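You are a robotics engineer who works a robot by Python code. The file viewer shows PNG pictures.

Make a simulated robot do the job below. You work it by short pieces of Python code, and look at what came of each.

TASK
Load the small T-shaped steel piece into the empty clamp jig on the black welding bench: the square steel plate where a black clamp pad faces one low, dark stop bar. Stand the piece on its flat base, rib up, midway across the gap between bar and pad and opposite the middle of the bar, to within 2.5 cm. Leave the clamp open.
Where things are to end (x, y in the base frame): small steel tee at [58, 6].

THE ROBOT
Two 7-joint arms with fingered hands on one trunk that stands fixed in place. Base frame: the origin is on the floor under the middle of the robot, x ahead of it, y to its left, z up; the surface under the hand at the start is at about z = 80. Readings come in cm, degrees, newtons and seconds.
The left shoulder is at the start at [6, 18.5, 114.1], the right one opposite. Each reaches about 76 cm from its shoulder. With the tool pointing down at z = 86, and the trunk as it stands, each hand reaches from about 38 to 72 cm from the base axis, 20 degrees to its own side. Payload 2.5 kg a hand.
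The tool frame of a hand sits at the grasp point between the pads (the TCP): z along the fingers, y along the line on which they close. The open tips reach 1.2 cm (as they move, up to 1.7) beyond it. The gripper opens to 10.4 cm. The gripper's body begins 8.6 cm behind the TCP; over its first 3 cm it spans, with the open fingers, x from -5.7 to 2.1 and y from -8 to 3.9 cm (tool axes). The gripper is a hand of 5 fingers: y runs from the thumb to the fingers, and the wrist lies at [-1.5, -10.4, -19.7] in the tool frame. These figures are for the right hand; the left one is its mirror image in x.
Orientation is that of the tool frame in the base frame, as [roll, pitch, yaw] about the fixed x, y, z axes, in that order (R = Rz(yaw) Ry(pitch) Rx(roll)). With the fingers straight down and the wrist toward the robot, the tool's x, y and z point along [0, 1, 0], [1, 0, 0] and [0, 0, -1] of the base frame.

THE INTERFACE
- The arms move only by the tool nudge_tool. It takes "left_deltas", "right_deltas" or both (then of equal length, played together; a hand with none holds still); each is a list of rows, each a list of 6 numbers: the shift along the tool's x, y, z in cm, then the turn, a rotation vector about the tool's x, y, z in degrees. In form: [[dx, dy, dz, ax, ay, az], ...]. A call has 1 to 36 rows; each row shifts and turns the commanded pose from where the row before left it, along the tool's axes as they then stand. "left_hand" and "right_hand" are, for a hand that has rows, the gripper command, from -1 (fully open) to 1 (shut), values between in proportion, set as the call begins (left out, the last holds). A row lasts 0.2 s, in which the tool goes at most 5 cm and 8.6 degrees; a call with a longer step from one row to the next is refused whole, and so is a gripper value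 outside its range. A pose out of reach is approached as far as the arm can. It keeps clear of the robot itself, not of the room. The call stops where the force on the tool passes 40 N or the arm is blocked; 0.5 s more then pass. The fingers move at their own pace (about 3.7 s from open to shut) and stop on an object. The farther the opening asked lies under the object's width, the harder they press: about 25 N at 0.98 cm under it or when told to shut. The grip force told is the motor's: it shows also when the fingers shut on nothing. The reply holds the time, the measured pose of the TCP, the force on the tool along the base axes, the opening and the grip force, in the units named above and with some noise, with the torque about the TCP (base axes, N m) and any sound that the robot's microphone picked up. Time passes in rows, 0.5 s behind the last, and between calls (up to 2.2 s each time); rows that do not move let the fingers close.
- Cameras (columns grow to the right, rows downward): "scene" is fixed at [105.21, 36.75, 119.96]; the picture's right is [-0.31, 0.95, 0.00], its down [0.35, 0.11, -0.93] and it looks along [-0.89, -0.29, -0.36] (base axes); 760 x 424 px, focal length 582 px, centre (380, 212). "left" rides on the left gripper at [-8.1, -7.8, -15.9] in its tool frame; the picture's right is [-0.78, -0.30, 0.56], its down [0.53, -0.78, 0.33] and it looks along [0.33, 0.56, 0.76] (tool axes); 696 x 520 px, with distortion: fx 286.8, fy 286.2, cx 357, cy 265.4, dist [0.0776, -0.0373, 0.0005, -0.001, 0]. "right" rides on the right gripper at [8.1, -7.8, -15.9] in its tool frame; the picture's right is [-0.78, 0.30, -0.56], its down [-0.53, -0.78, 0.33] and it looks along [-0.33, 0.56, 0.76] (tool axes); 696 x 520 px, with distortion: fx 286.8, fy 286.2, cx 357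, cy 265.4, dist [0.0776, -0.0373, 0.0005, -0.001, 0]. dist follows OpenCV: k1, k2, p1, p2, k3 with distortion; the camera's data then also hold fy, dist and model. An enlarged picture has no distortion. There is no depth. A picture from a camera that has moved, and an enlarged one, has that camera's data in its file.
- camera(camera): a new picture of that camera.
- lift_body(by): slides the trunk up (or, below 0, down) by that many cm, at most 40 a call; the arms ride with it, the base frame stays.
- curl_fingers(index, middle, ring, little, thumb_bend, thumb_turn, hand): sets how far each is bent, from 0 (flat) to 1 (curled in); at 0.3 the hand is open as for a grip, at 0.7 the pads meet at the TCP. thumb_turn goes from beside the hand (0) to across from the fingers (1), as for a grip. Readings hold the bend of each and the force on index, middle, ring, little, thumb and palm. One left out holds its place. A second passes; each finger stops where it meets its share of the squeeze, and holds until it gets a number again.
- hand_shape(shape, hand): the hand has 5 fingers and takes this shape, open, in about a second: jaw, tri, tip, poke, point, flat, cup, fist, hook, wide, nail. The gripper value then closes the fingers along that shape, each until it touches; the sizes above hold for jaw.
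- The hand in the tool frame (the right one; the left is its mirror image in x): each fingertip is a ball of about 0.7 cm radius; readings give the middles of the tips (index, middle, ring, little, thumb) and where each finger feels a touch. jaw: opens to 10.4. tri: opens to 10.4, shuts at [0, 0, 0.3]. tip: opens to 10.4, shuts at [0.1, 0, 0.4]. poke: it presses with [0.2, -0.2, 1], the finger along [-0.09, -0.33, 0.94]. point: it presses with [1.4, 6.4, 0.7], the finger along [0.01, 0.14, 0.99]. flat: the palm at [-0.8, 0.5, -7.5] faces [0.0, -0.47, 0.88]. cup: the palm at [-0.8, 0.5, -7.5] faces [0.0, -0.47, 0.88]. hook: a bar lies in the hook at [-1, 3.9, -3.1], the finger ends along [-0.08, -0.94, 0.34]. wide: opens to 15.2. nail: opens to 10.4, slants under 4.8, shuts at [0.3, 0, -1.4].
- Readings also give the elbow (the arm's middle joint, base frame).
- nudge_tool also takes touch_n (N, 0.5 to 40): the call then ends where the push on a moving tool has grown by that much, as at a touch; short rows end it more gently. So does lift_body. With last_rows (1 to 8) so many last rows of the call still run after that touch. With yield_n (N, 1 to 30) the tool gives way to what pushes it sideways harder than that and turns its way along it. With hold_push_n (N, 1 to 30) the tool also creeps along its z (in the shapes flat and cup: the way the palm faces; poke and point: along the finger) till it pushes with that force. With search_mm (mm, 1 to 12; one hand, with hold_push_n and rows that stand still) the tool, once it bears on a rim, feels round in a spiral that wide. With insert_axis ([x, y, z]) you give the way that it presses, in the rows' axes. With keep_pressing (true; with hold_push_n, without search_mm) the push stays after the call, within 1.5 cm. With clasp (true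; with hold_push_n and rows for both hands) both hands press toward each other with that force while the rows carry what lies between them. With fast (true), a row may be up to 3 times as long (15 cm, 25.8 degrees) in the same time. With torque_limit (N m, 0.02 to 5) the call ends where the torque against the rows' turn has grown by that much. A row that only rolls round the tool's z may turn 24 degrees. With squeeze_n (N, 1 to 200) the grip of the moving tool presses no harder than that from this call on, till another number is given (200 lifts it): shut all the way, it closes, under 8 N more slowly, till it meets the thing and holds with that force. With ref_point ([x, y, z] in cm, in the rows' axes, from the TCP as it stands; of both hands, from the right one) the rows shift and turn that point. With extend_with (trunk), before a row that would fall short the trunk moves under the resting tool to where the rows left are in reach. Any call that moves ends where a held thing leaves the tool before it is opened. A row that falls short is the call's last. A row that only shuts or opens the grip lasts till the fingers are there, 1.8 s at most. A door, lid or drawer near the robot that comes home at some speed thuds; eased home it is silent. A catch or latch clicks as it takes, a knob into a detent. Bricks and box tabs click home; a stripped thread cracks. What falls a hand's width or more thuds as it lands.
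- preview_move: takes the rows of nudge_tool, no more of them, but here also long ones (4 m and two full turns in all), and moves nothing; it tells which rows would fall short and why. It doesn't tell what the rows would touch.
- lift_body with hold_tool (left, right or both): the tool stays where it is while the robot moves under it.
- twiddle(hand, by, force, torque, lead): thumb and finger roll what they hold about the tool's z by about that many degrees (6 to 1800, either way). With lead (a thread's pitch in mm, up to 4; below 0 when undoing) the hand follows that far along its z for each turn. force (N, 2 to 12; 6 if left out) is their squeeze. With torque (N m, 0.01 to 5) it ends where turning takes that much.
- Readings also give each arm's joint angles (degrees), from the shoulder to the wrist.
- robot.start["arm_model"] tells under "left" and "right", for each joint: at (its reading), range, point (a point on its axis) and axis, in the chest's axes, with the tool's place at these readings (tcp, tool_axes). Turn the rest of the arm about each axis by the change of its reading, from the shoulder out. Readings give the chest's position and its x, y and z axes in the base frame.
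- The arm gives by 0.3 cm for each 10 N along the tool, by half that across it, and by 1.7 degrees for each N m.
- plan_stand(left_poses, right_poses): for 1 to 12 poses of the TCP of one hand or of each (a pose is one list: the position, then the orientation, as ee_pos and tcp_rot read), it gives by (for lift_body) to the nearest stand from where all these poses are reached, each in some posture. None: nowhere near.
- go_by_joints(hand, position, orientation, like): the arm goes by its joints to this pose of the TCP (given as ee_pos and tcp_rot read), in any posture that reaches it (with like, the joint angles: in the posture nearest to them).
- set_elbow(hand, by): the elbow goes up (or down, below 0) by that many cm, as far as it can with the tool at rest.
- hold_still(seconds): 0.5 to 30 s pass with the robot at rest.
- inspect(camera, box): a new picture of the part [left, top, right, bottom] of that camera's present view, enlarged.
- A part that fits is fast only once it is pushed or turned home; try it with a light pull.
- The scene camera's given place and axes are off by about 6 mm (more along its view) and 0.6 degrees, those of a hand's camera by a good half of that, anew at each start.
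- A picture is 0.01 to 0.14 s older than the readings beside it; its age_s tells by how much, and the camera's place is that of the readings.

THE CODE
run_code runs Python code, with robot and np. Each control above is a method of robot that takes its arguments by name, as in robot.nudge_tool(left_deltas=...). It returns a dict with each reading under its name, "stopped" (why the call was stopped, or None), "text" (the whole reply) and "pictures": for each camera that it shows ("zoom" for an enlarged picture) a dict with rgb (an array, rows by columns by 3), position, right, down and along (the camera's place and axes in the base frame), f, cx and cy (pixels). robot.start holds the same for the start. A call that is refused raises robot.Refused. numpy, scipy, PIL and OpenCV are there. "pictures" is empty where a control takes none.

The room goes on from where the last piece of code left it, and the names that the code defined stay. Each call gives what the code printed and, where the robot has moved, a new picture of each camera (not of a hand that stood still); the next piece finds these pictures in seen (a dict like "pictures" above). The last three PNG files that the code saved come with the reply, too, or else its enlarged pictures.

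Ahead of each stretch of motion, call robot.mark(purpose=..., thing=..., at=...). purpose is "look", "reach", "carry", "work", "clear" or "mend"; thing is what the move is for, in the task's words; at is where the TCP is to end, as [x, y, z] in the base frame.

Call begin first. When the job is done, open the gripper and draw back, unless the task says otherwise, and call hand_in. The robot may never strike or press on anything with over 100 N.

Request:
begin()

```text
The code runs in /workdir/runs/start0.
t: 0.0
left_ee_pos: [38.94, 36.23, 104.65]
left_tcp_rot: [180.0, -0.1, 90.0]
left_force: [-0.3, -0.7, 0.0]
left_ft_torque: [0.03, 0.01, -0.01]
left_grip_width: 10.34
left_grasp_force: 0.1
left_shape: jaw
left_bend: [0.3, 0.3, 0.3, 0.3, 0.3, 0.97]
left_finger forces: [0.0, 0.1, 0.0, 0.1, 0.1, 0.0]
left_fingertips: [[-0.62, 5.82, 0.26], [1.06, 5.89, 0.45], [2.76, 5.93, -0.02], [4.3, 5.71, -1.91], [0.04, -5.84, 0.18]]
left_joint angles: [8.6, 76.7, 25.1, 116.6, 77.8, -91.7, 20.3]
left_elbow: [8.52, 45.06, 108.84]
right_ee_pos: [50.74, -1.44, 102.14]
right_tcp_rot: [180.0, 0.0, 90.0]
right_force: [-0.6, 0.6, -0.2]
right_ft_torque: [-0.01, 0.0, -0.02]
right_grip_width: 10.39
right_grasp_force: 0.0
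right_shape: jaw
right_bend: [0.3, 0.3, 0.3, 0.3, 0.3, 0.97]
right_finger forces: [0.0, 0.0, 0.1, 0.1, 0.0, 0.0]
right_fingertips: [[0.6, 5.78, 0.32], [-1.07, 5.89, 0.45], [-2.78, 5.86, -0.01], [-4.29, 5.7, -1.86], [-0.06, -5.89, 0.26]]
right_joint angles: [92.6, 22.0, -77.5, 96.1, -121.6, 91.6, -109.9]
right_elbow: [31.59, -26.66, 115.68]
trunk travel left (down, up): [-53.6, 40.4]
chest position: [-0.03, 0.1, 114.2]
chest axes: [[1.0, 0.0, 0.0], [0.0, 1.0, 0.0], [0.0, 0.0, 1.0]]
at 0 s; pictures: scene, right, left
```

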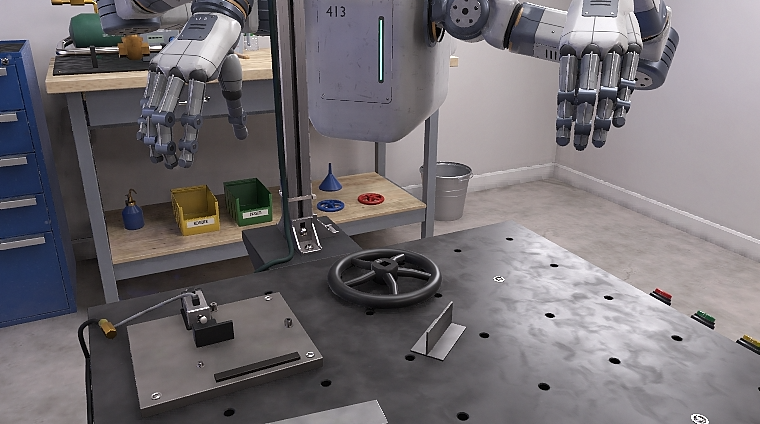

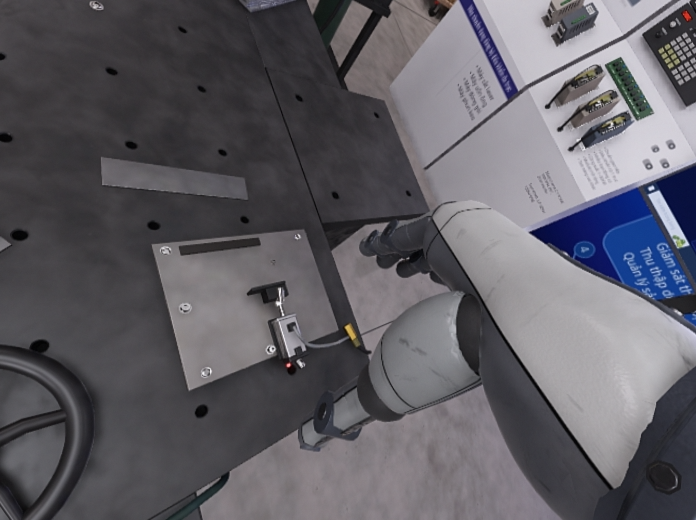

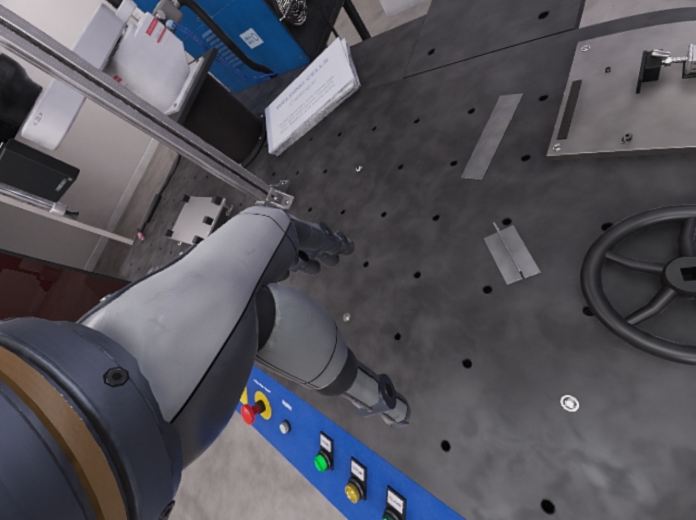

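```python
import numpy as np, cv2
from PIL import Image
S=robot.start
print(S.keys())
for k,p in S['pictures'].items():
    print(k,{a:(b if a!='rgb' else b.shape) for a,b in p.items()})
z1=robot.inspect(camera='scene',box=[390,285,490,375])
z2=robot.inspect(camera='scene',box=[90,270,340,420])
z3=robot.inspect(camera='left',box=[465,205,565,295])
for i,z in enumerate([z1,z2,z3]):
    p=z['pictures']['zoom']
    print({a:(b if a!='rgb' else b.shape) for a,b in p.items()})
    Image.fromarray(p['rgb']).save(f'z{i}.png')
```

```text
dict_keys(['stopped', 'text', 't', 'left_ee_pos', 'left_tcp_rot', 'left_force', 'left_ft_torque', 'left_grip_width', 'left_grasp_force', 'left_shape', 'left_bend', 'left_finger forces', 'left_fingertips', 'left_joint angles', 'left_elbow', 'right_ee_pos', 'right_tcp_rot', 'right_force', 'right_ft_torque', 'right_grip_width', 'right_grasp_force', 'right_shape', 'right_bend', 'right_finger forces', 'right_fingertips', 'right_joint angles', 'right_elbow', 'trunk travel left (down, up)', 'chest position', 'chest axes', 'pictures', 'arm_model'])
scene {'position': array([105.21,  36.75, 119.96]), 'right': array([-0.309 ,  0.9511,  0.    ]), 'down': array([ 0.3463,  0.1125, -0.9314]), 'along': array([-0.8858, -0.2878, -0.3641]), 'f': 582.5, 'cx': 380.0, 'cy': 212.0, 'age_s': 0.055, 'rgb': (424, 760, 3)}
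right {'position': array([ 42.9 ,   6.57, 117.89]), 'right': array([ 0.2955, -0.7768,  0.556 ]), 'down': array([-0.7767, -0.5343, -0.3336]), 'along': array([ 0.5563, -0.3333, -0.7612]), 'f': 286.8, 'cx': 357.0, 'cy': 265.4, 'fy': 286.2, 'dist': array([ 0.0776, -0.0373,  0.0005, -0.001 ,  0.    ]), 'model': 'radial', 'age_s': 0.042, 'rgb': (520, 696, 3)}
left {'position': array([ 31.08,  28.17, 120.61]), 'right': array([-0.2961, -0.7759, -0.557 ]), 'down': array([-0.7771,  0.5349, -0.3318]), 'along': array([ 0.5554,  0.3346, -0.7614]), 'f': 286.8, 'cx': 357.0, 'cy': 265.4, 'fy': 286.2, 'dist': array([ 0.0776, -0.0373,  0.0005, -0.001 ,  0.    ]), 'model': 'radial', 'age_s': 0.044, 'rgb': (520, 696, 3)}
{'position': array([105.21,  36.75, 119.96]), 'right': array([-0.309 ,  0.9511,  0.    ]), 'down': array([ 0.3463,  0.1125, -0.9314]), 'along': array([-0.8858, -0.2878, -0.3641]), 'f': 2744.1, 'cx': 97.3, 'cy': -343.9, 'age_s': 0.055, 'rgb': (424, 760, 3)}
{'position': array([105.21,  36.75, 119.96]), 'right': array([-0.309 ,  0.9511,  0.    ]), 'down': array([ 0.3463,  0.1125, -0.9314]), 'along': array([-0.8858, -0.2878, -0.3641]), 'f': 1646.4, 'cx': 846.4, 'cy': -163.9, 'age_s': 0.055, 'rgb': (424, 760, 3)}
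{'position': array([ 31.08,  28.17, 120.61]), 'right': array([-0.2961, -0.7759, -0.557 ]), 'down': array([-0.7771,  0.5349, -0.3318]), 'along': array([ 0.5554,  0.3346, -0.7614]), 'f': 1662.6, 'cx': -548.6, 'cy': 346.7, 'age_s': 0.044, 'rgb': (517, 696, 3)}
at 0 s; pictures: z0.png, z1.png, z2.png
```

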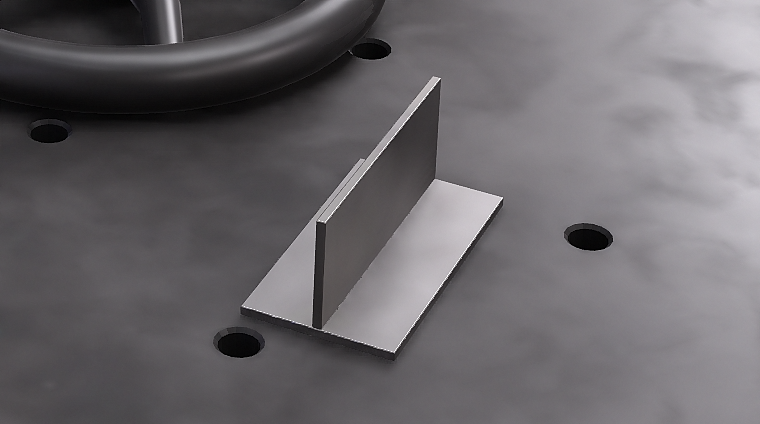

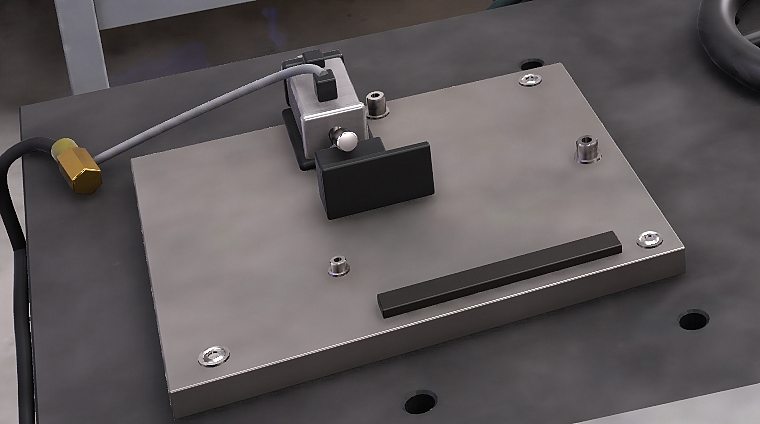

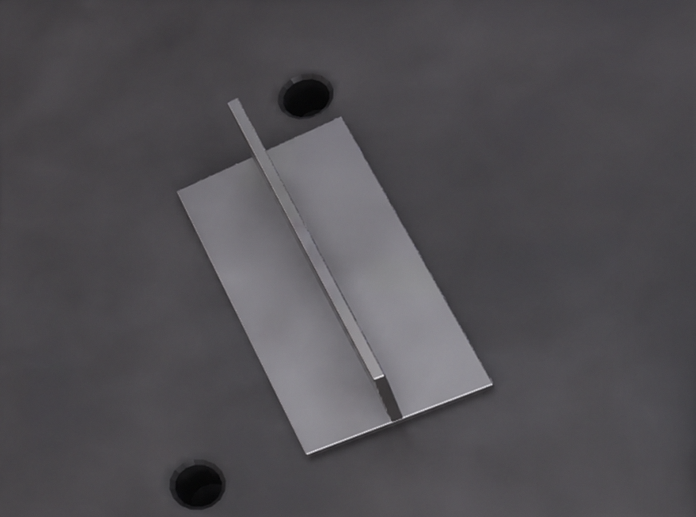

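```python
z4=robot.inspect(camera='right',box=[140,215,370,400])
z5=robot.inspect(camera='left',box=[535,20,696,165])
Z=[z['pictures']['zoom'] for z in (z1,z2,z3,z4,z5)]
for i in (3,4): Image.fromarray(Z[i]['rgb']).save(f'z{i}.png')
def ray(p,u,v):
    if 'dist' in p:
        K=np.array([[p['f'],0,p['cx']],[0,p['fy'],p['cy']],[0,0,1]])
        x,y=cv2.undistortPoints(np.array([[[u,v]]],float),K,np.array(p['dist']))[0,0]
    else:
        x=(u-p['cx'])/p['f'];y=(v-p['cy'])/p['f']
    d=p['along']+x*p['right']+y*p['down']
    return np.array(p['position']),d/np.linalg.norm(d)
def onz(p,u,v,z):
    o,d=ray(p,u,v); return o+d*(z-o[2])/d[2]
def tri(*obs):
    A=np.zeros((3,3));b=np.zeros(3);rs=[ray(*o) for o in obs]
    for o,d in rs:
        M=np.eye(3)-np.outer(d,d);A+=M;b+=M@o
    X=np.linalg.solve(A,b)
    return X,[float(np.linalg.norm(np.cross(X-o,d))) for o,d in rs]
np.set_printoptions(precision=2,suppress=True)
for n,a,b in [('rib far top',(321,222),(233,101)),('rib near top',(436,78),(379,377)),('base far R',(241,307),(342,117)),('base far L',(395,352),(178,191)),('base near L',(503,197),(307,453)),('base near R',(361,159),(492,383)),('hole1',(238,342),(306,96)),('hole2',(588,237),(197,484))]:
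    print(n,tri((Z[0],*a),(Z[2],*b)))
```

```text
rib far top (array([50.95, 24.37, 84.05]), [0.2943879668172311, 0.2943879668172406])
rib near top (array([43.74, 25.56, 84.16]), [0.38077727506112097, 0.38077727506110515])
base far R (array([50.68, 22.41, 81.08]), [0.2813378831542491, 0.28133788315424385])
base far L (array([51.29, 26.29, 81.04]), [0.3376638228417212, 0.3376638228417247])
base near L (array([44.06, 27.47, 81.16]), [0.4244105814892189, 0.4244105814892238])
base near R (array([43.47, 23.63, 81.24]), [0.3748705900011366, 0.3748705900011402])
hole1 (array([51.76, 22.66, 80.85]), [0.26117051436432376, 0.2611705143643194])
hole2 (array([44.76, 29.78, 80.84]), [0.42894045450562407, 0.42894045450562324])
at 0 s; pictures: z3.png, z4.png
```

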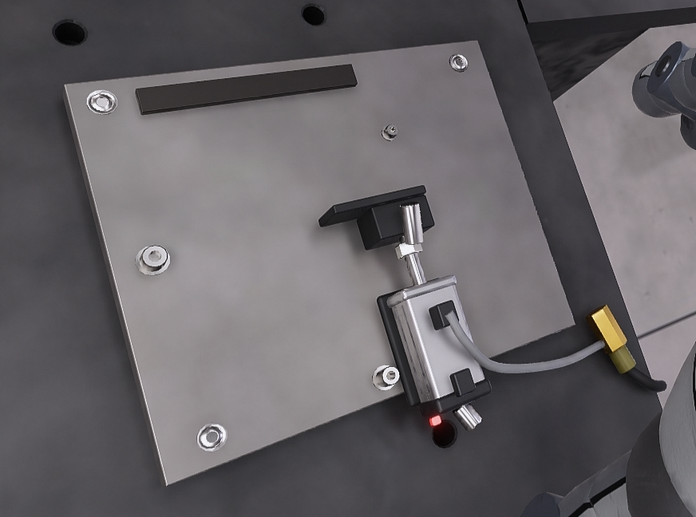

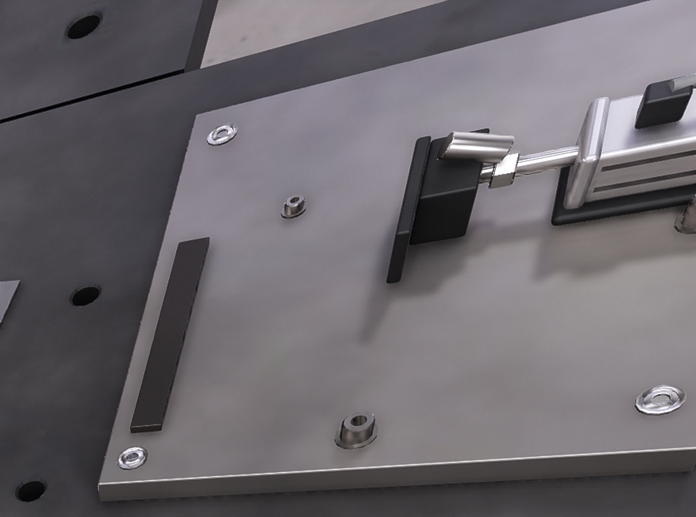

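```python
from scipy.optimize import least_squares
from scipy.spatial.transform import Rotation as Rot
camof={0:0,1:0,2:1,3:2,4:1}
F={'ribF':{0:(321,222),2:(233,101)},'ribN':{0:(436,78),2:(379,377)},'bFR':{0:(241,307),2:(342,117)},'bFL':{0:(395,352),2:(178,191)},'bNL':{0:(503,197),2:(307,453)},'bNR':{0:(361,159),2:(492,383)},'h1':{0:(238,342),2:(306,96)},'h2':{0:(588,237),2:(197,484)},
'boltFL':{1:(650,238),3:(101,101),4:(132,457)},'boltFR':{1:(213,355),3:(458,63),4:(221,134)},'boltNL':{1:(530,79),3:(211,437),4:(660,399)},
'pFL':{1:(685,246),3:(65,84),4:(99,485)},'pFR':{1:(170,393),3:(477,41),4:(197,114)},'pNL':{1:(560,62),3:(167,485)},'pNR':{1:(131,159),3:(574,325)},
'barFL':{1:(622,243),3:(136,89),4:(131,427)},'barNL':{1:(612,231),3:(140,110),4:(162,425)},'barFR':{1:(383,309),3:(352,64),4:(179,241)},'barNR':{1:(377,295),3:(357,82),4:(209,237)},
'padL':{1:(429,143),3:(333,205),4:(397,233)},'padR':{1:(322,167),3:(424,186),4:(417,138)},'padLb':{1:(434,193),3:(319,221),4:(387,281)},
'pinS':{1:(338,260),3:(392,131),4:(294,201)},'pinB':{1:(586,140),3:(154,257),4:(358,421)},
'h3':{1:(693,319),3:(70,32),4:(31,491)},'h4':{1:(420,402),3:(314,14),4:(85,296)}}
def proj(p,X,dp=np.zeros(3),dr=np.zeros(3)):
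    R=Rot.from_rotvec(np.radians(dr)).as_matrix()
    v=np.array(X)-p['position']-dp
    c=np.array([v@(R@p['right']),v@(R@p['down']),v@(R@p['along'])])
    if 'dist' in p:
        K=np.array([[p['f'],0,p['cx']],[0,p['fy'],p['cy']],[0,0,1]])
        return cv2.projectPoints(c[None],np.zeros(3),np.zeros(3),K,np.array(p['dist']))[0][0,0]
    return np.array([p['cx']+p['f']*c[0]/c[2],p['cy']+p['f']*c[1]/c[2]])
names=list(F)
X0=np.array([tri(*[(Z[k],*uv) for k,uv in F[n].items()])[0] for n in names])
sig=np.array([[.6]*3+[.6]*3,[.33]*3+[.33]*3,[.33]*3+[.33]*3])*0.7
def res(x):
    C=x[:18].reshape(3,6);X=x[18:].reshape(-1,3);r=[(C/sig).ravel()]
    for i,n in enumerate(names):
        for k,uv in F[n].items():
            c=C[camof[k]];r.append((proj(Z[k],X[i],c[:3],c[3:])-uv)/1.2)
    return np.concatenate(r)
sol=least_squares(res,np.r_[np.zeros(18),X0.ravel()])
C=sol.x[:18].reshape(3,6);P=dict(zip(names,sol.x[18:].reshape(-1,3)))
print(C,np.sqrt(np.mean(sol.fun[18:]**2)))
for n in names: print(n,P[n])
print(S['arm_model'])
```

```text
[[-0.6  -0.21 -0.41  0.15 -0.08  0.55]
 [-0.41  0.26  0.62  0.05 -0.04 -0.34]
 [ 0.59 -0.19 -0.5  -0.26 -0.18  0.05]] 0.42182197732880633
ribF [51.05 24.15 83.85]
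ribN [43.71 25.31 83.87]
bFR [50.73 22.18 80.86]
bFL [51.35 26.09 80.89]
bNL [44.01 27.24 80.91]
bNR [43.41 23.37 80.91]
h1 [51.83 22.44 80.66]
h2 [44.72 29.58 80.64]
boltFL [56.54 12.54 82.03]
boltFR [67.63  1.18 82.04]
boltNL [47.3   2.3  82.07]
pFL [56.45 13.94 81.89]
pFR [69.54  0.88 81.91]
pNL [45.34  2.76 81.99]
pNR [ 58.36 -10.24  81.98]
barFL [57.57 11.85 82.32]
barNL [56.88 11.15 82.28]
barFR [63.93  5.53 82.37]
barNR [63.24  4.84 82.31]
padL [56.6   3.1  84.37]
padR [59.5   0.21 84.4 ]
padLb [56.62  3.06 82.09]
pinS [62.03  2.37 82.41]
pinB [52.02  7.58 82.71]
h3 [58.94 15.34 80.69]
h4 [66.08  8.24 80.71]
{'left': {'at': [8.62, 76.67, 25.07, 116.55, 77.77, -91.72, 20.35], 'range': [[-66.0, 170.0], [-23.0, 147.0], [-147.0, 147.0], [2.0, 144.0], [-164.0, 164.0], [-115.0, 115.0], [-172.0, 172.0]], 'point': [[6.0, 12.62, 0.0], [6.0, 18.5, 0.0], [6.28, 26.38, -1.85], [8.6, 44.97, -5.07], [15.49, 43.9, -0.1], [28.4, 37.76, 10.3], [31.71, 37.76, 5.9]], 'axis': [[0.0, -1.0, 0.0], [0.9887, 0.0, 0.1499], [-0.0346, -0.9731, 0.228], [0.551, -0.2088, -0.8079], [-0.7304, 0.3476, -0.588], [-0.2778, -0.9376, -0.2092], [-0.6018, 0.0001, 0.7987]], 'slides': [False, False, False, False, False, False, False], 'tcp': [38.84, 36.26, -9.43], 'tool_axes': [[0.0001, 1.0, 0.0], [1.0, -0.0001, 0.0], [0.0, 0.0, -1.0]]}, 'right': {'at': [92.62, 22.02, -77.45, 96.14, -121.57, 91.65, -109.9], 'range': [[-66.0, 170.0], [-23.0, 147.0], [-147.0, 147.0], [2.0, 144.0], [-164.0, 164.0], [-115.0, 115.0], [-172.0, 172.0]], 'point': [[6.0, -12.62, 0.0], [6.0, -18.5, 0.0], [13.5, -21.54, 0.34], [31.72, -26.81, 1.61], [35.75, -19.55, 3.64], [40.25, -2.93, 7.67], [43.56, -2.93, 3.28]], 'axis': [[0.0, -1.0, 0.0], [0.0457, 0.0, -0.999], [0.9261, -0.375, 0.0423], [-0.1259, -0.2014, 0.9714], [0.2545, 0.9398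, 0.2279], [-0.751, 0.3406, -0.5657], [0.6017, 0.0001, -0.7987]], 'slides': [False, False, False, False, False, False, False], 'tcp': [50.69, -1.43, -12.06], 'tool_axes': [[0.0001, 1.0, 0.0002], [1.0, -0.0001, -0.0001], [-0.0001, 0.0002, -1.0]]}}
at 0 s; pictures: none, as the robot has not moved
```

```python
from scipy.spatial.transform import Slerp
def Rof(rpy): return Rot.from_euler('xyz',rpy,degrees=True)
def Rdown(ydeg): return Rof([180,0,90+ydeg])
def rows_from(poses,p0,R0):
    out=[];p,R=np.array(p0,float),R0
    for q,Q in poses:
        out.append([float(a) for a in np.r_[R.inv().apply(np.array(q)-p),np.degrees((R.inv()*Q).as_rotvec())]]);p,R=np.array(q,float),Q
    return out
tee=(P['bFR']+P['bFL']+P['bNL']+P['bNR'])/4
for h in ('left','right'):
    poses=[([47.2,24.75,90],Rdown(81)),([47.2,24.75,82.8],Rdown(81)),([47.2,24.75,89],Rdown(81)),([57.8,6.1,89],Rdown(45.2)),([57.8,6.1,84.1],Rdown(45.2)),([57.8,6.1,96],Rdown(45.2))]
    r=robot.preview_move(**{h+'_deltas':rows_from(poses,S[h+'_ee_pos'],Rof(S[h+'_tcp_rot']))})
    print(h,r['text'])
    print(robot.plan_stand(**{h+'_poses':[list(p)+list(R.as_euler('xyz',degrees=True)) for p,R in poses]})['text'])
```

```text
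left left hand would fall short: row 4, 5, 6 (row 4: the arm would meet the other arm; short by 7.3 cm and 12.0 degrees; the last pose is in reach with the trunk moved by -5.0 cm; with extend_with the robot looks for a place from which the rows are in reach)
left fingertips at the last pose, as now bent (base frame): [[62.2, 9.8, 95.8], [61.1, 11.1, 95.7], [59.9, 12.3, 96.1], [58.7, 13.2, 98.0], [53.5, 1.9, 95.9]]
by: None
right right hand would fall short: row 1, 2, 3, 4, 5, 6 (row 1: joint 7 at its end (1 is at the shoulder); short by 6.8 cm and 19.0 degrees; another posture of the arm reaches the last pose; with extend_with the robot looks for a place from which the rows are in reach)
right fingertips at the last pose, as now bent (base frame): [[61.4, 10.7, 95.7], [62.7, 9.5, 95.6], [63.9, 8.3, 96.0], [64.8, 7.1, 97.9], [53.6, 1.9, 95.8]]
by: None
at 0 s; pictures: scene
```

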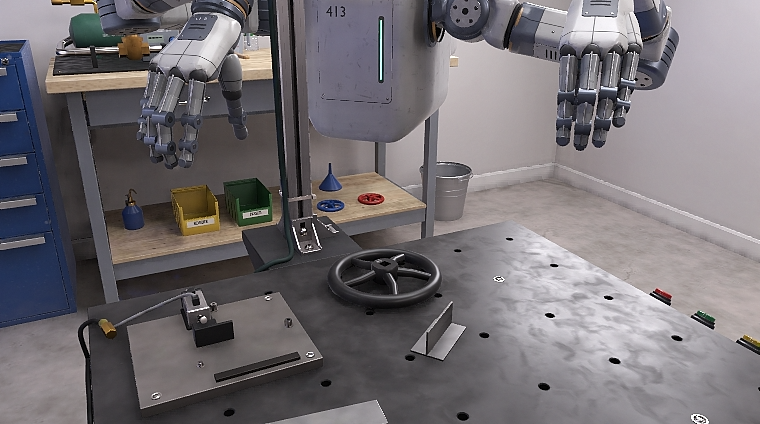

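```python
AM=S['arm_model']
def fk(h,q,cz=114.1,allp=False):
    m=AM[h];R=np.eye(3);t=np.zeros(3);pts=[]
    for a,p,q0,qi in zip(m['axis'],m['point'],m['at'],q):
        a=np.array(a);p=np.array(p);pts.append(R@p+t+[0,0,cz])
        Ri=Rot.from_rotvec(a/np.linalg.norm(a)*np.radians(qi-q0)).as_matrix()
        t=R@(p-Ri@p)+t;R=R@Ri
    pos=R@np.array(m['tcp'])+t+[0,0,cz];Rt=Rot.from_matrix(R@np.array(m['tool_axes']).T)
    return (pos,Rt,np.array(pts)) if allp else (pos,Rt)
def ik(h,p,R,q0,cz=114.1,w=0.002):
    lo,hi=np.array(AM[h]['range']).T
    def f(q):
        a,B=fk(h,q,cz);return np.r_[a-p,np.degrees((R.inv()*B).as_rotvec())*0.3,w*(q-q0)]
    s=least_squares(f,np.clip(q0,lo+1,hi-1),bounds=(lo,hi));return s.x,np.linalg.norm(s.fun[:6])
def Rt(ydeg,ty=0,tx=0): return Rdown(ydeg)*Rot.from_euler('y',ty,degrees=True)*Rot.from_euler('x',tx,degrees=True)
for h,tys in (('right',(0,-10,-20,-30)),('left',(0,10,20,-10))):
  for ty in tys:
    q=np.array(S[h+'_joint angles']);p0=np.array(S[h+'_ee_pos']);R0=Rof(S[h+'_tcp_rot'])
    print(h,ty,'z axis',Rt(81,ty).apply([0,0,1]))
    for p1,R1 in [([47.2,24.75,90],Rt(81,ty)),([47.2,24.75,82.8],Rt(81,ty)),([57.8,6.1,89],Rt(45.2,ty)),([57.8,6.1,84.1],Rt(45.2,ty))]:
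        sl=Slerp([0,1],Rot.concatenate([R0,R1]))
        for s in np.linspace(0,1,6)[1:]:
            q,e=ik(h,p0+(np.array(p1)-p0)*s,sl(s),q)
        p0,R0=np.array(p1),R1
        pts=fk(h,q,allp=True)[2]
        print('  ',q.round(0),round(e,2),'elbow',pts[3].round(0),'wrist',pts[5].round(0))
```

```text
right 0 z axis [ 0.  0. -1.]
   [  94.  -13. -109.   63.  -90.   33. -172.] 4.26 elbow [ 32. -10. 115.] wrist [ 41.  13. 109.]
   [  88.  -17. -119.   57.  -90.   24. -172.] 4.29 elbow [ 31.  -9. 112.] wrist [ 41.  13. 102.]
   [  89.    8. -102.   59.  -90.   42. -172.] 0.34 elbow [ 33. -20. 113.] wrist [ 51.  -2. 109.]
   [  85.    6. -107.   55.  -90.   36. -172.] 0.48 elbow [ 33. -20. 111.] wrist [ 51.  -2. 104.]
right -10 z axis [ 0.17 -0.03 -0.98]
   [  99.  -16. -116.   63.  -90.   29. -172.] 2.59 elbow [ 31.  -9. 117.] wrist [ 40.  14. 109.]
   [  91.  -21. -126.   56.  -90.   21. -172.] 2.47 elbow [ 31.  -7. 113.] wrist [ 40.  14. 102.]
   [  99.    3. -120.   63.  -90.   35. -161.] 0.0 elbow [ 33. -18. 117.] wrist [ 49.   0. 109.]
   [  93.    1. -123.   59.  -94.   30. -158.] 0.0 elbow [ 33. -17. 115.] wrist [ 49.   0. 104.]
right -20 z axis [ 0.34 -0.05 -0.94]
   [ 102.  -20. -121.   62.  -90.   27. -172.] 0.86 elbow [ 30.  -8. 118.] wrist [ 39.  15. 109.]
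   [  91.  -23. -126.   55.  -96.   23. -172.] 0.64 elbow [ 30.  -6. 113.] wrist [ 39.  15. 102.]
   [ 105.   -2. -130.   68. -101.   33. -144.] 0.0 elbow [ 32. -16. 120.] wrist [ 47.   2. 108.]
   [  99.   -5. -133.   64. -108.   30. -138.] 0.0 elbow [ 33. -15. 117.] wrist [ 47.   2. 103.]
right -30 z axis [ 0.49 -0.08 -0.87]
   [  87.  -16. -101.   66. -124.   45. -172.] 0.0 elbow [ 31.  -9. 112.] wrist [ 37.  16. 108.]
   [  78.  -18. -106.   58. -131.   38. -169.] 0.0 elbow [ 30.  -8. 108.] wrist [ 37.  16. 101.]
   [  87.    3. -101.   71. -135.   58. -149.] 0.0 elbow [ 33. -18. 112.] wrist [ 44.   5. 107.]
   [  81.    2. -104.   67. -140.   53. -146.] 0.0 elbow [ 33. -17. 109.] wrist [ 44.   5. 102.]
left 0 z axis [ 0.  0. -1.]
   [  79.   41.  -84.   96.   54. -115.  129.] 0.0 elbow [ 27.  35. 110.] wrist [ 44.  15. 110.]
   [  72.   39.  -88.   91.   49. -107.  132.] 0.0 elbow [ 27.  34. 107.] wrist [ 44.  15. 103.]
   [ 83.   7. -90.  62.  47. -93. 100.] 0.0 elbow [ 33.  20. 111.] wrist [ 49.  -0. 109.]
   [ 78.   5. -92.  58.  45. -88. 102.] 0.0 elbow [ 32.  19. 108.] wrist [ 49.  -0. 104.]
left 10 z axis [-0.17  0.03 -0.98]
   [  85.   35.  -92.   84.   63. -115.  123.] 0.0 elbow [ 29.  32. 112.] wrist [ 47.  14. 110.]
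   [  78.   33.  -95.   80.   58. -107.  125.] 0.0 elbow [ 29.  32. 109.] wrist [ 47.  14. 102.]
   [ 86.  -4. -97.  43.  55. -93.  90.] 0.0 elbow [ 33.  15. 112.] wrist [ 52.  -3. 109.]
   [ 80.  -6. -99.  37.  53. -88.  91.] 0.0 elbow [ 32.  14. 109.] wrist [ 52.  -3. 104.]
left 20 z axis [-0.34  0.05 -0.94]
   [-66. 147.  48.  89.  92. -90. 122.] 3.75 elbow [ 28.  32. 122.] wrist [ 46.  17. 111.]
   [-66. 147.  36.  94.  91. -73. 127.] 6.08 elbow [ 28.  32. 122.] wrist [ 44.  19. 106.]
   [-66. 147.  54. 100.  71. -61. 107.] 13.6 elbow [ 28.  32. 123.] wrist [ 43.  13. 113.]
   [-66. 147.  48. 101.  69. -53. 111.] 15.12 elbow [ 28.  32. 122.] wrist [ 42.  14. 110.]
left -10 z axis [ 0.17 -0.03 -0.98]
   [  70.   45.  -75.  106.   44. -115.  134.] 0.0 elbow [ 25.  36. 108.] wrist [ 41.  15. 109.]
   [  63.   44.  -80.  101.   37. -106.  137.] 0.0 elbow [ 25.  36. 105.] wrist [ 41.  15. 102.]
   [ 77.  15. -82.  75.  38. -92. 107.] 0.0 elbow [ 32.  23. 108.] wrist [ 47.   2. 108.]
   [ 72.  14. -85.  71.  35. -86. 109.] 0.0 elbow [ 31.  23. 106.] wrist [ 47.   2. 103.]
at 0 s; pictures: none, as the robot has not moved
```

```python
h='right'
for ty in (-20,-24,-28,-32):
    poses=[([47.2,24.75,88],Rt(81,ty)),([47.2,24.75,82.8],Rt(81,ty)),([47.2,24.75,89],Rt(81,ty)),([57.8,6.1,89],Rt(45.2,ty)),([57.8,6.1,84.1],Rt(45.2,ty)),([57.8,6.1,96],Rt(45.2,ty))]
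    r=robot.preview_move(**{h+'_deltas':rows_from(poses,S[h+'_ee_pos'],Rof(S[h+'_tcp_rot']))})
    print(ty,r['text'])
sp=S['pictures']
print('hub',tri((sp['scene'],385,262),(sp['left'],689,274)))
print('rim', onz(sp['scene'],385,298,82.5),onz(sp['left'],590,275,82.5))
print('clamp top',tri((Z[1],325,72),(Z[3],447,313)),'rod',tri((Z[1],347,141),(Z[3],412,205)),'brass',tri((Z[1],80,168),(Z[3],605,327)))
```

```text
-20 right hand would fall short: row 1, 2, 3 (row 1: joint 7 at its end (1 is at the shoulder); short by 1.5 cm and 4.0 degrees; another posture of the arm reaches the last pose; with extend_with the robot looks for a place from which the rows are in reach)
right fingertips at the last pose, as now bent (base frame): [[61.5, 10.6, 95.5], [62.7, 9.5, 96.0], [63.8, 8.4, 96.9], [64.2, 7.8, 99.2], [53.6, 1.9, 95.8]]
-24 every row is in reach
right fingertips at the last pose, as now bent (base frame): [[61.5, 10.5, 95.4], [62.7, 9.5, 96.0], [63.7, 8.5, 97.1], [64.0, 7.9, 99.4], [53.7, 1.9, 95.8]]
-28 every row is in reach
right fingertips at the last pose, as now bent (base frame): [[61.6, 10.5, 95.4], [62.7, 9.5, 96.1], [63.7, 8.6, 97.3], [63.8, 8.1, 99.7], [53.7, 1.9, 95.8]]
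-32 every row is in reach
right fingertips at the last pose, as now bent (base frame): [[61.6, 10.5, 95.4], [62.7, 9.5, 96.2], [63.6, 8.6, 97.4], [63.6, 8.3, 99.8], [53.7, 1.9, 95.8]]
hub (array([36.31, 14.91, 84.39]), [0.18520846647455427, 0.18520846647455969])
rim [42.68 17.11 82.5 ] [40.43 20.01 82.5 ]
clamp top (array([54.06, -2.84, 85.48]), [0.0908249996413651, 0.09082499964136743]) rod (array([57.68,  0.54, 84.92]), [0.04861984512329808, 0.04861984512328847]) brass (array([ 58.73, -12.04,  81.77]), [0.13816799737001073, 0.138167997370018])
at 0 s; pictures: scene
```

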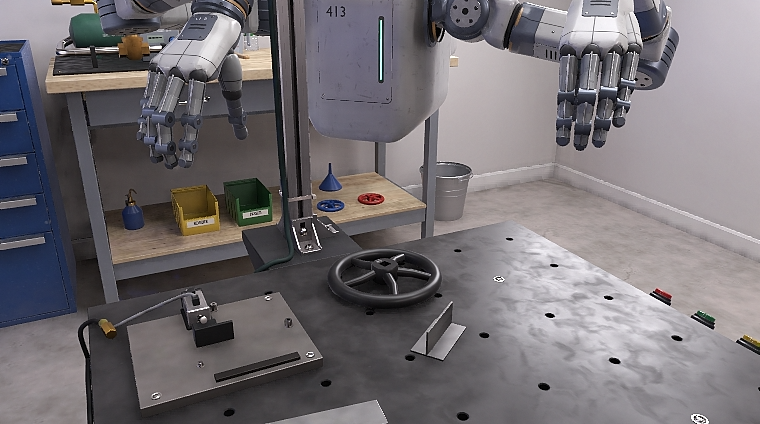

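```python
TY=-26
def path(ctrl,R0,R1,n,rs=(0,1)):
    from math import comb
    ctrl=np.array(ctrl,float);k=len(ctrl)-1;sl=Slerp([0,1],Rot.concatenate([R0,R1]));out=[]
    for u in np.linspace(0,1,n+1)[1:]:
        s=0.35*u+0.65*(3*u*u-2*u**3)
        p=sum(comb(k,i)*s**i*(1-s)**(k-i)*ctrl[i] for i in range(k+1))
        out.append((p,sl(float(np.clip((s-rs[0])/(rs[1]-rs[0]),0,1)))))
    return out
p0=np.array(S['right_ee_pos']);R0=Rof(S['right_tcp_rot'])
pre=np.array([47.0,24.8,88.0]);Rg=Rt(81,TY)
poses=path([p0,[47.5,20,98],pre],R0,Rg,15)
rows=rows_from(poses,p0,R0)
print(np.linalg.norm(np.array(rows)[:,:3],axis=1).max(),np.linalg.norm(np.array(rows)[:,3:],axis=1).max())
pv=robot.preview_move(right_deltas=rows)['text'];print(pv)
if pv.startswith('every row'):
    robot.mark(purpose='reach',thing='small steel tee',at=[47.0,24.8,82.9])
    r=robot.hand_shape(shape='tri',hand='right')
    r=robot.nudge_tool(right_deltas=rows,right_hand=0.25)
    print(r['text']);cp,cR=pre,Rg
```

```text
2.887483781127113 7.445516649602345
every row is in reach
right fingertips at the last pose, as now bent (base frame): [[47.5, 30.6, 87.4], [49.0, 30.5, 88.1], [50.4, 30.3, 89.2], [50.8, 30.0, 91.5], [46.1, 19.0, 87.8]]
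t: 4.5
left_ee_pos: [38.91, 36.11, 104.89]
left_tcp_rot: [-179.9, -0.2, 90.0]
left_force: [0.5, -0.6, -0.4]
left_ft_torque: [0.02, -0.03, 0.0]
left_grip_width: 10.34
left_grasp_force: 0.1
left_shape: jaw
left_bend: [0.3, 0.3, 0.3, 0.3, 0.3, 0.97]
left_finger forces: [0.0, 0.0, 0.0, 0.1, 0.0, 0.0]
left_fingertips: [[-0.62, 5.82, 0.26], [1.06, 5.89, 0.45], [2.76, 5.93, -0.02], [4.3, 5.71, -1.91], [0.04, -5.84, 0.18]]
left_joint angles: [8.7, 76.6, 25.1, 116.5, 77.7, -91.8, 20.3]
left_elbow: [8.52, 45.06, 108.84]
right_ee_pos: [47.33, 24.29, 88.13]
right_tcp_rot: [179.4, 25.2, 168.6]
right_force: [-0.1, 0.2, 0.5]
right_ft_torque: [-0.04, 0.01, 0.01]
right_grip_width: 4.03
right_grasp_force: 0.1
right_shape: tri
right_bend: [0.55, 0.55, 0.95, 0.96, 0.54, 1.0]
right_finger forces: [0.0, 0.0, 0.1, 0.1, 0.0, 0.0]
right_fingertips: [[0.86, 2.65, 0.32], [-0.93, 2.77, 0.37], [-2.49, -0.74, -5.51], [-3.76, -0.9, -6.27], [-0.04, -2.78, 0.24]]
right_joint angles: [85.6, -15.9, -102.0, 62.4, -119.0, 42.4, -172.6]
right_elbow: [31.45, -9.36, 111.91]
right joints allow a turn about the tool's z of: [50.0, 0.0]
the right forearm leant on something, up to 25 N
trunk travel left (down, up): [-53.6, 40.4]
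chest position: [0.02, -0.09, 114.09]
chest axes: [[1.0, 0.0, -0.0015], [0.0, 1.0, 0.0015], [0.0015, -0.0015, 1.0]]
stops so far: 1
stopped in row 15 (right hand): the arm was blocked (forearm on something outside); the commanded pose is now the measured one
at 5 s; pictures: scene, right
```

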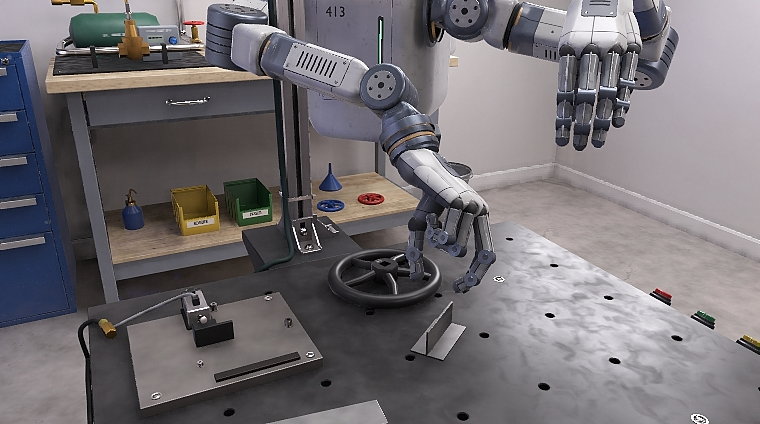

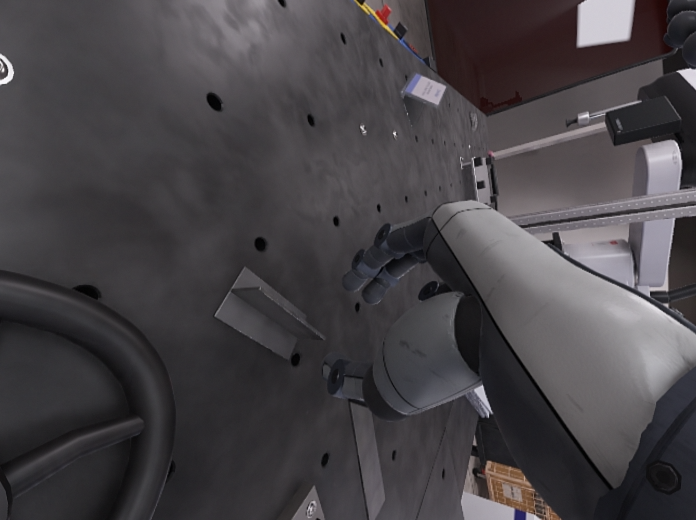

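```python
r1=r
a=robot.inspect(camera='scene',box=[190,0,450,145])['pictures']['zoom']
b=robot.inspect(camera='scene',box=[200,140,420,280])['pictures']['zoom']
l=robot.camera(camera='left')['pictures']['left']
Image.fromarray(a['rgb']).save('a.png');Image.fromarray(b['rgb']).save('b.png')
Image.fromarray(cv2.resize(sp['scene']['rgb'][0:280,200:420],None,fx=3,fy=3,interpolation=cv2.INTER_CUBIC)).save('c.png')
for uv in [(302,253),(321,249),(292,235),(312,232),(243,232),(262,268),(362,249)]:
    print(uv,onz(sp['scene'],*uv,80.9))
pos,R,pts=fk('right',r['right_joint angles'],allp=True);print(pos,pts)
for p in pts: print(proj(sp['scene'],p))
```

```text
(302, 253) [30.66 -0.27 80.9 ]
(321, 249) [28.38  1.96 80.9 ]
(292, 235) [24.78 -4.86 80.9 ]
(312, 232) [22.59 -2.2  80.9 ]
(243, 232) [ 26.19 -13.31  80.9 ]
(262, 268) [37.2  -3.69 80.9 ]
(362, 249) [26.38  8.14 80.9 ]
[47.3  24.35 88.17] [[  6.   -12.62 114.1 ]
 [  6.   -18.5  114.1 ]
 [ 13.77 -16.28 113.5 ]
 [ 31.32  -9.22 111.73]
 [ 34.89  -1.62 110.11]
 [ 38.31  15.37 106.58]
 [ 40.8   18.27 102.63]]
[288.9   19.44]
[259.6   18.88]
[248.96  25.26]
[231.03  47.32]
[268.2   64.36]
[382.81 103.34]
[399.78 142.07]
at 5 s; pictures: a.png, b.png, c.png
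```

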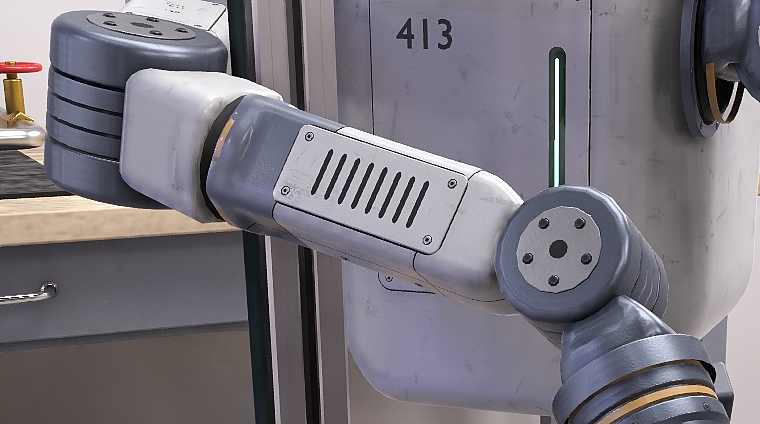

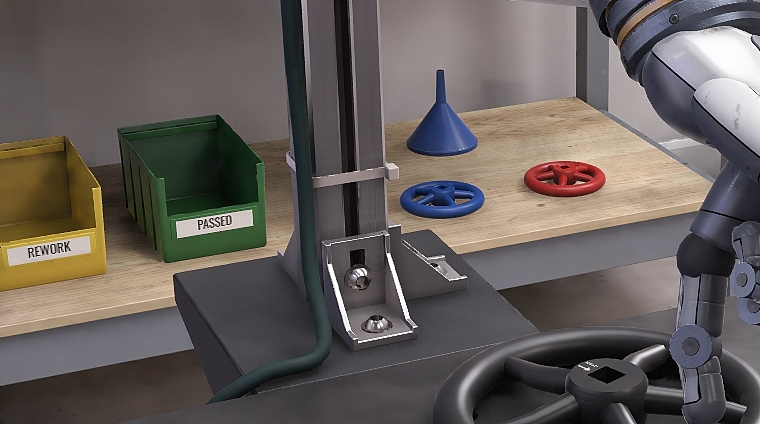

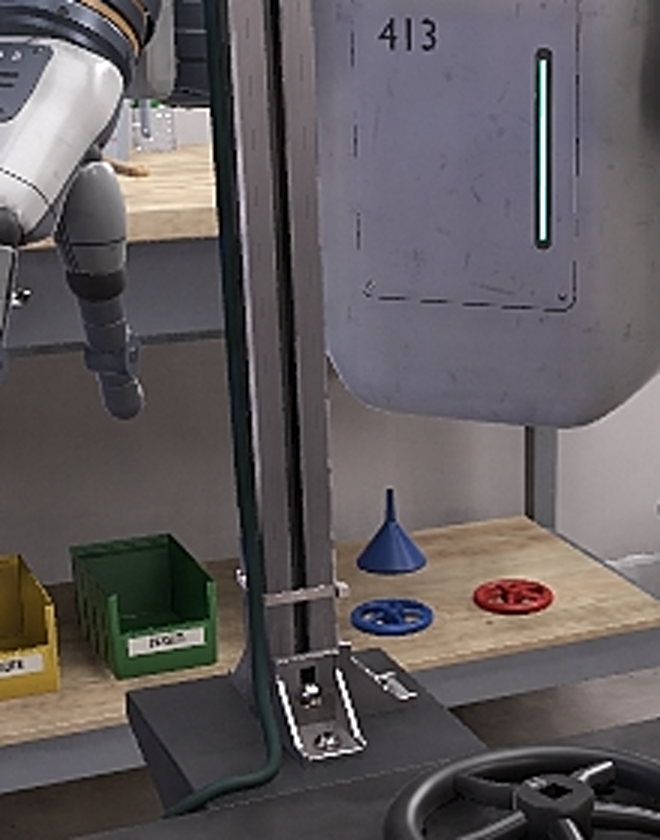

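```python
def corr(p,c):
    R=Rot.from_rotvec(np.radians(c[3:])).as_matrix();q=dict(p)
    q['position']=p['position']+c[:3]
    for k in('right','down','along'):q[k]=R@p[k]
    return q
bc=corr(b,C[0])
for uv in [(355,350),(416,339),(330,313),(388,303),(466,290),(410,299),(174,274),(432,229),(240,388),(540,332),(325,355)]:
    print(uv,onz(bc,*uv,80.67))
lc=corr(sp['left'],C[1]);rc=corr(sp['right'],C[2])
print('far post',onz(lc,280,197,80.7),'mount in right cam',onz(rc,196,490,80.7),onz(rc,228,474,80.7))
print('buttons',onz(lc,322,460,80.7),onz(lc,255,408,80.7))
zz=robot.inspect(camera='right',box=[195,225,415,390])['pictures']['zoom']
zs=robot.inspect(camera='scene',box=[370,230,530,370])['pictures']['zoom']
Image.fromarray(zz['rgb']).save('a.png');Image.fromarray(zs['rgb']).save('b.png')
```

```text
(355, 350) [32.02 -0.38 80.67]
(416, 339) [29.84  2.01 80.67]
(330, 313) [28.36 -3.6  80.67]
(388, 303) [26.2  -1.23 80.67]
(466, 290) [23.25  2.07 80.67]
(410, 299) [25.34 -0.33 80.67]
(174, 274) [ 26.45 -14.15  80.67]
(432, 229) [15.61 -3.25 80.67]
(240, 388) [37.63 -3.8  80.67]
(540, 332) [27.    7.74 80.67]
(325, 355) [33.03 -1.56 80.67]
far post [93.   59.54 80.7 ] mount in right cam [38.35 -2.68 80.7 ] [40.13 -4.85 80.7 ]
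buttons [34.31 63.03 80.7 ] [46.57 76.44 80.7 ]
at 5 s; pictures: a.png, b.png
```

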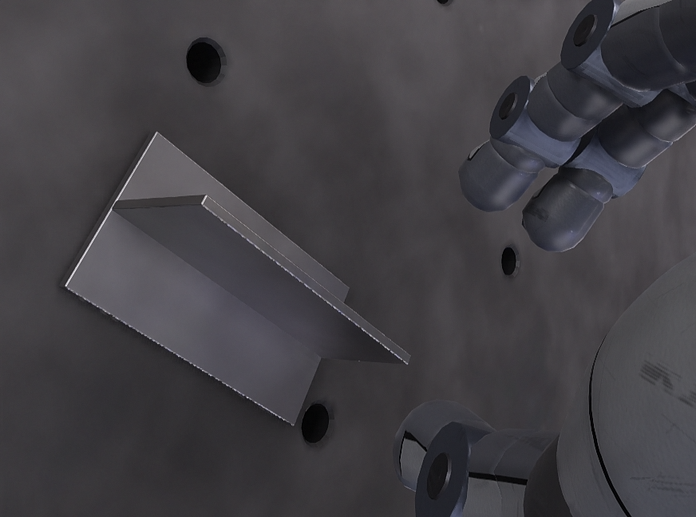

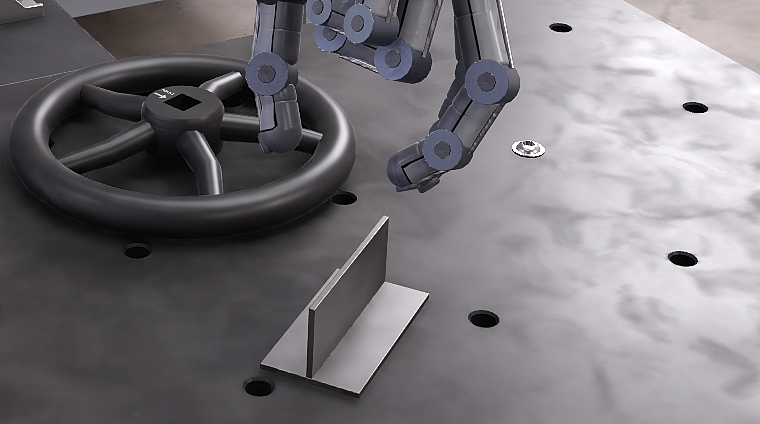

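```python
post=np.array([[28.5,-3.8],[26.1,-1.1],[23.4,-3.7],[25.8,-6.4]])
def segd(a,b):
    a=a[:2];b=b[:2];t=np.clip((post-a)@(b-a)/((b-a)@(b-a)),0,1);return np.linalg.norm(post-a-t[:,None]*(b-a),axis=1).min()
def clear(h,q,cz):
    pts=fk(h,q,cz,True)[2];return np.array([segd(pts[2],pts[3]),segd(pts[3],pts[4]),segd(pts[4],pts[5])]),pts
qn=np.array(r1['right_joint angles'])
print('now',clear('right',qn,114.1)[0])
from scipy.optimize import minimize
lo,hi=np.array(AM['right']['range']).T
for cz in (114.1,109,104):
  for ty in (-26,-32):
    for tx in (0,-6,-12,6,12):
        R=Rt(81,ty,tx);p=np.array([47.0,24.8,82.8])
        q0,e=ik('right',p,R,qn,cz)
        def eq(q):
            a,B=fk('right',q,cz);return np.r_[a-p,np.degrees((R.inv()*B).as_rotvec())*0.3]
        s=minimize(lambda q:-clear('right',q,cz)[0][1],q0,constraints={'type':'eq','fun':eq},bounds=list(zip(lo+1,hi-1)),method='SLSQP',options={'maxiter':40})
        c,pts=clear('right',s.x,cz)
        print(cz,ty,tx,c,'err',np.linalg.norm(eq(s.x)).round(2),s.x.round(0),pts[3].round(1))
```

```text
now [4.68 4.86 6.75]
114.1 -26 0 [3.15 3.55 6.65] err 0.0 [  82.  -20. -112.   56. -118.   33. -171.] [ 30.5  -7.6 110.1]
114.1 -26 -6 [5.35 5.13 6.26] err 0.0 [  78.  -14. -106.   61. -128.   30. -171.] [ 31.  -10.2 108. ]
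114.1 -26 -12 [6.79 6.24 6.62] err 0.0 [  77.  -10. -108.   64. -134.   23. -166.] [ 31.4 -11.8 107.7]
114.1 -26 6 [2.2  2.7  6.94] err 1.34 [  82.  -22. -111.   53. -117.   39. -171.] [ 30.   -6.7 110.1]
114.1 -26 12 [2.06 2.41 6.8 ] err 2.16 [  79.  -22. -106.   53. -124.   47. -171.] [ 29.8  -6.6 109. ]
114.1 -32 0 [3.56 3.44 5.91] err 0.0 [  77.  -18. -107.   60. -136.   39. -166.] [ 30.3  -8.2 108.1]
114.1 -32 -6 [5.29 4.75 5.73] err 0.0 [  78.  -14. -109.   65. -142.   32. -161.] [ 31.  -10.1 107.9]
114.1 -32 -12 [6.71 5.8  6.07] err 0.0 [  77.  -11. -110.   68. -150.   25. -153.] [ 31.4 -11.7 107.6]
114.1 -32 6 [1.93 2.11 6.52] err 1.18 [  76.  -22. -104.   54. -133.   46. -171.] [ 29.5  -6.6 107.8]
114.1 -32 12 [1.81 1.84 6.38] err 1.89 [  74.  -22. -101.   54. -137.   52. -171.] [ 29.3  -6.6 107. ]
109 -26 0 [3.82 4.23 6.84] err 0.0 [  91.  -18. -111.   62. -111.   36. -171.] [ 31.1  -8.2 108.9]
109 -26 -6 [6.13 5.96 6.79] err 0.0 [  86.  -12. -105.   67. -122.   34. -171.] [ 31.9 -10.9 106.5]
109 -26 -12 [7.8  7.08 7.24] err 0.0 [  82.   -8. -103.   71. -128.   29. -170.] [ 32.2 -12.9 105.1]
109 -26 6 [2.35 2.97 7.23] err 1.21 [  93.  -22. -113.   57. -106.   40. -171.] [ 30.4  -6.7 109.6]
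109 -26 12 [2.27 2.84 7.23] err 1.94 [  89.  -22. -106.   57. -114.   49. -171.] [ 30.3  -6.6 107.9]
109 -32 0 [4.54 4.37 6.17] err 0.0 [  83.  -16. -101.   66. -131.   45. -169.] [ 31.1  -9.1 105.4]
109 -32 -6 [6.29 5.59 6.18] err 0.0 [  83.  -12. -103.   71. -136.   38. -166.] [ 31.8 -11.1 105.2]
109 -32 -12 [7.75 6.6  6.67] err 0.0 [  82.   -8. -105.   74. -141.   31. -161.] [ 32.2 -12.8 105. ]
109 -32 6 [2.34 2.74 6.94] err 0.0 [  86.  -22. -104.   59. -125.   49. -171.] [ 30.3  -6.7 106.7]
109 -32 12 [2.17 2.55 7.  ] err 1.65 [  83.  -22. -100.   58. -128.   55. -171.] [ 30.1  -6.6 105.9]
104 -26 0 [2.43 2.61 6.38] err 0.19 [ 108.  -21. -121.   64.  -90.   29. -171.] [ 29.7  -7.2 110.7]
104 -26 -6 [6.26 6.04 6.83] err 0.0 [  96.  -12. -106.   70. -112.   34. -171.] [ 31.9 -11.  106. ]
104 -26 -12 [8.17 7.43 7.53] err 0.0 [  91.   -7. -102.   74. -120.   31. -171.] [ 32.6 -13.2 103.8]
104 -26 6 [2.14 2.48 6.85] err 1.25 [ 104.  -22. -115.   61.  -95.   40. -171.] [ 29.8  -6.7 109.3]
104 -26 12 [2.21 2.66 7.14] err 1.94 [  99.  -22. -106.   59. -105.   51. -171.] [ 30.1  -6.6 107.1]
104 -32 0 [4.93 4.76 6.34] err 0.0 [  90.  -15.  -99.   69. -124.   48. -171.] [ 31.5  -9.5 103.9]
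104 -32 -6 [6.85 6.02 6.42] err 0.0 [  87.  -10.  -96.   74. -130.   44. -171.] [ 32.1 -11.7 102.3]
104 -32 -12 [8.4  7.02 6.96] err 0.0 [  86.   -6.  -98.   78. -133.   36. -168.] [ 32.5 -13.5 101.9]
104 -32 6 [2.42 2.8  6.94] err 0.0 [  97.  -22. -105.   62. -113.   49. -171.] [ 30.3  -6.8 106.3]
104 -32 12 [2.24 2.69 7.14] err 1.57 [  94.  -22. -101.   60. -117.   56. -171.] [ 30.3  -6.6 105.1]
at 5 s; pictures: none, as the robot has not moved
```

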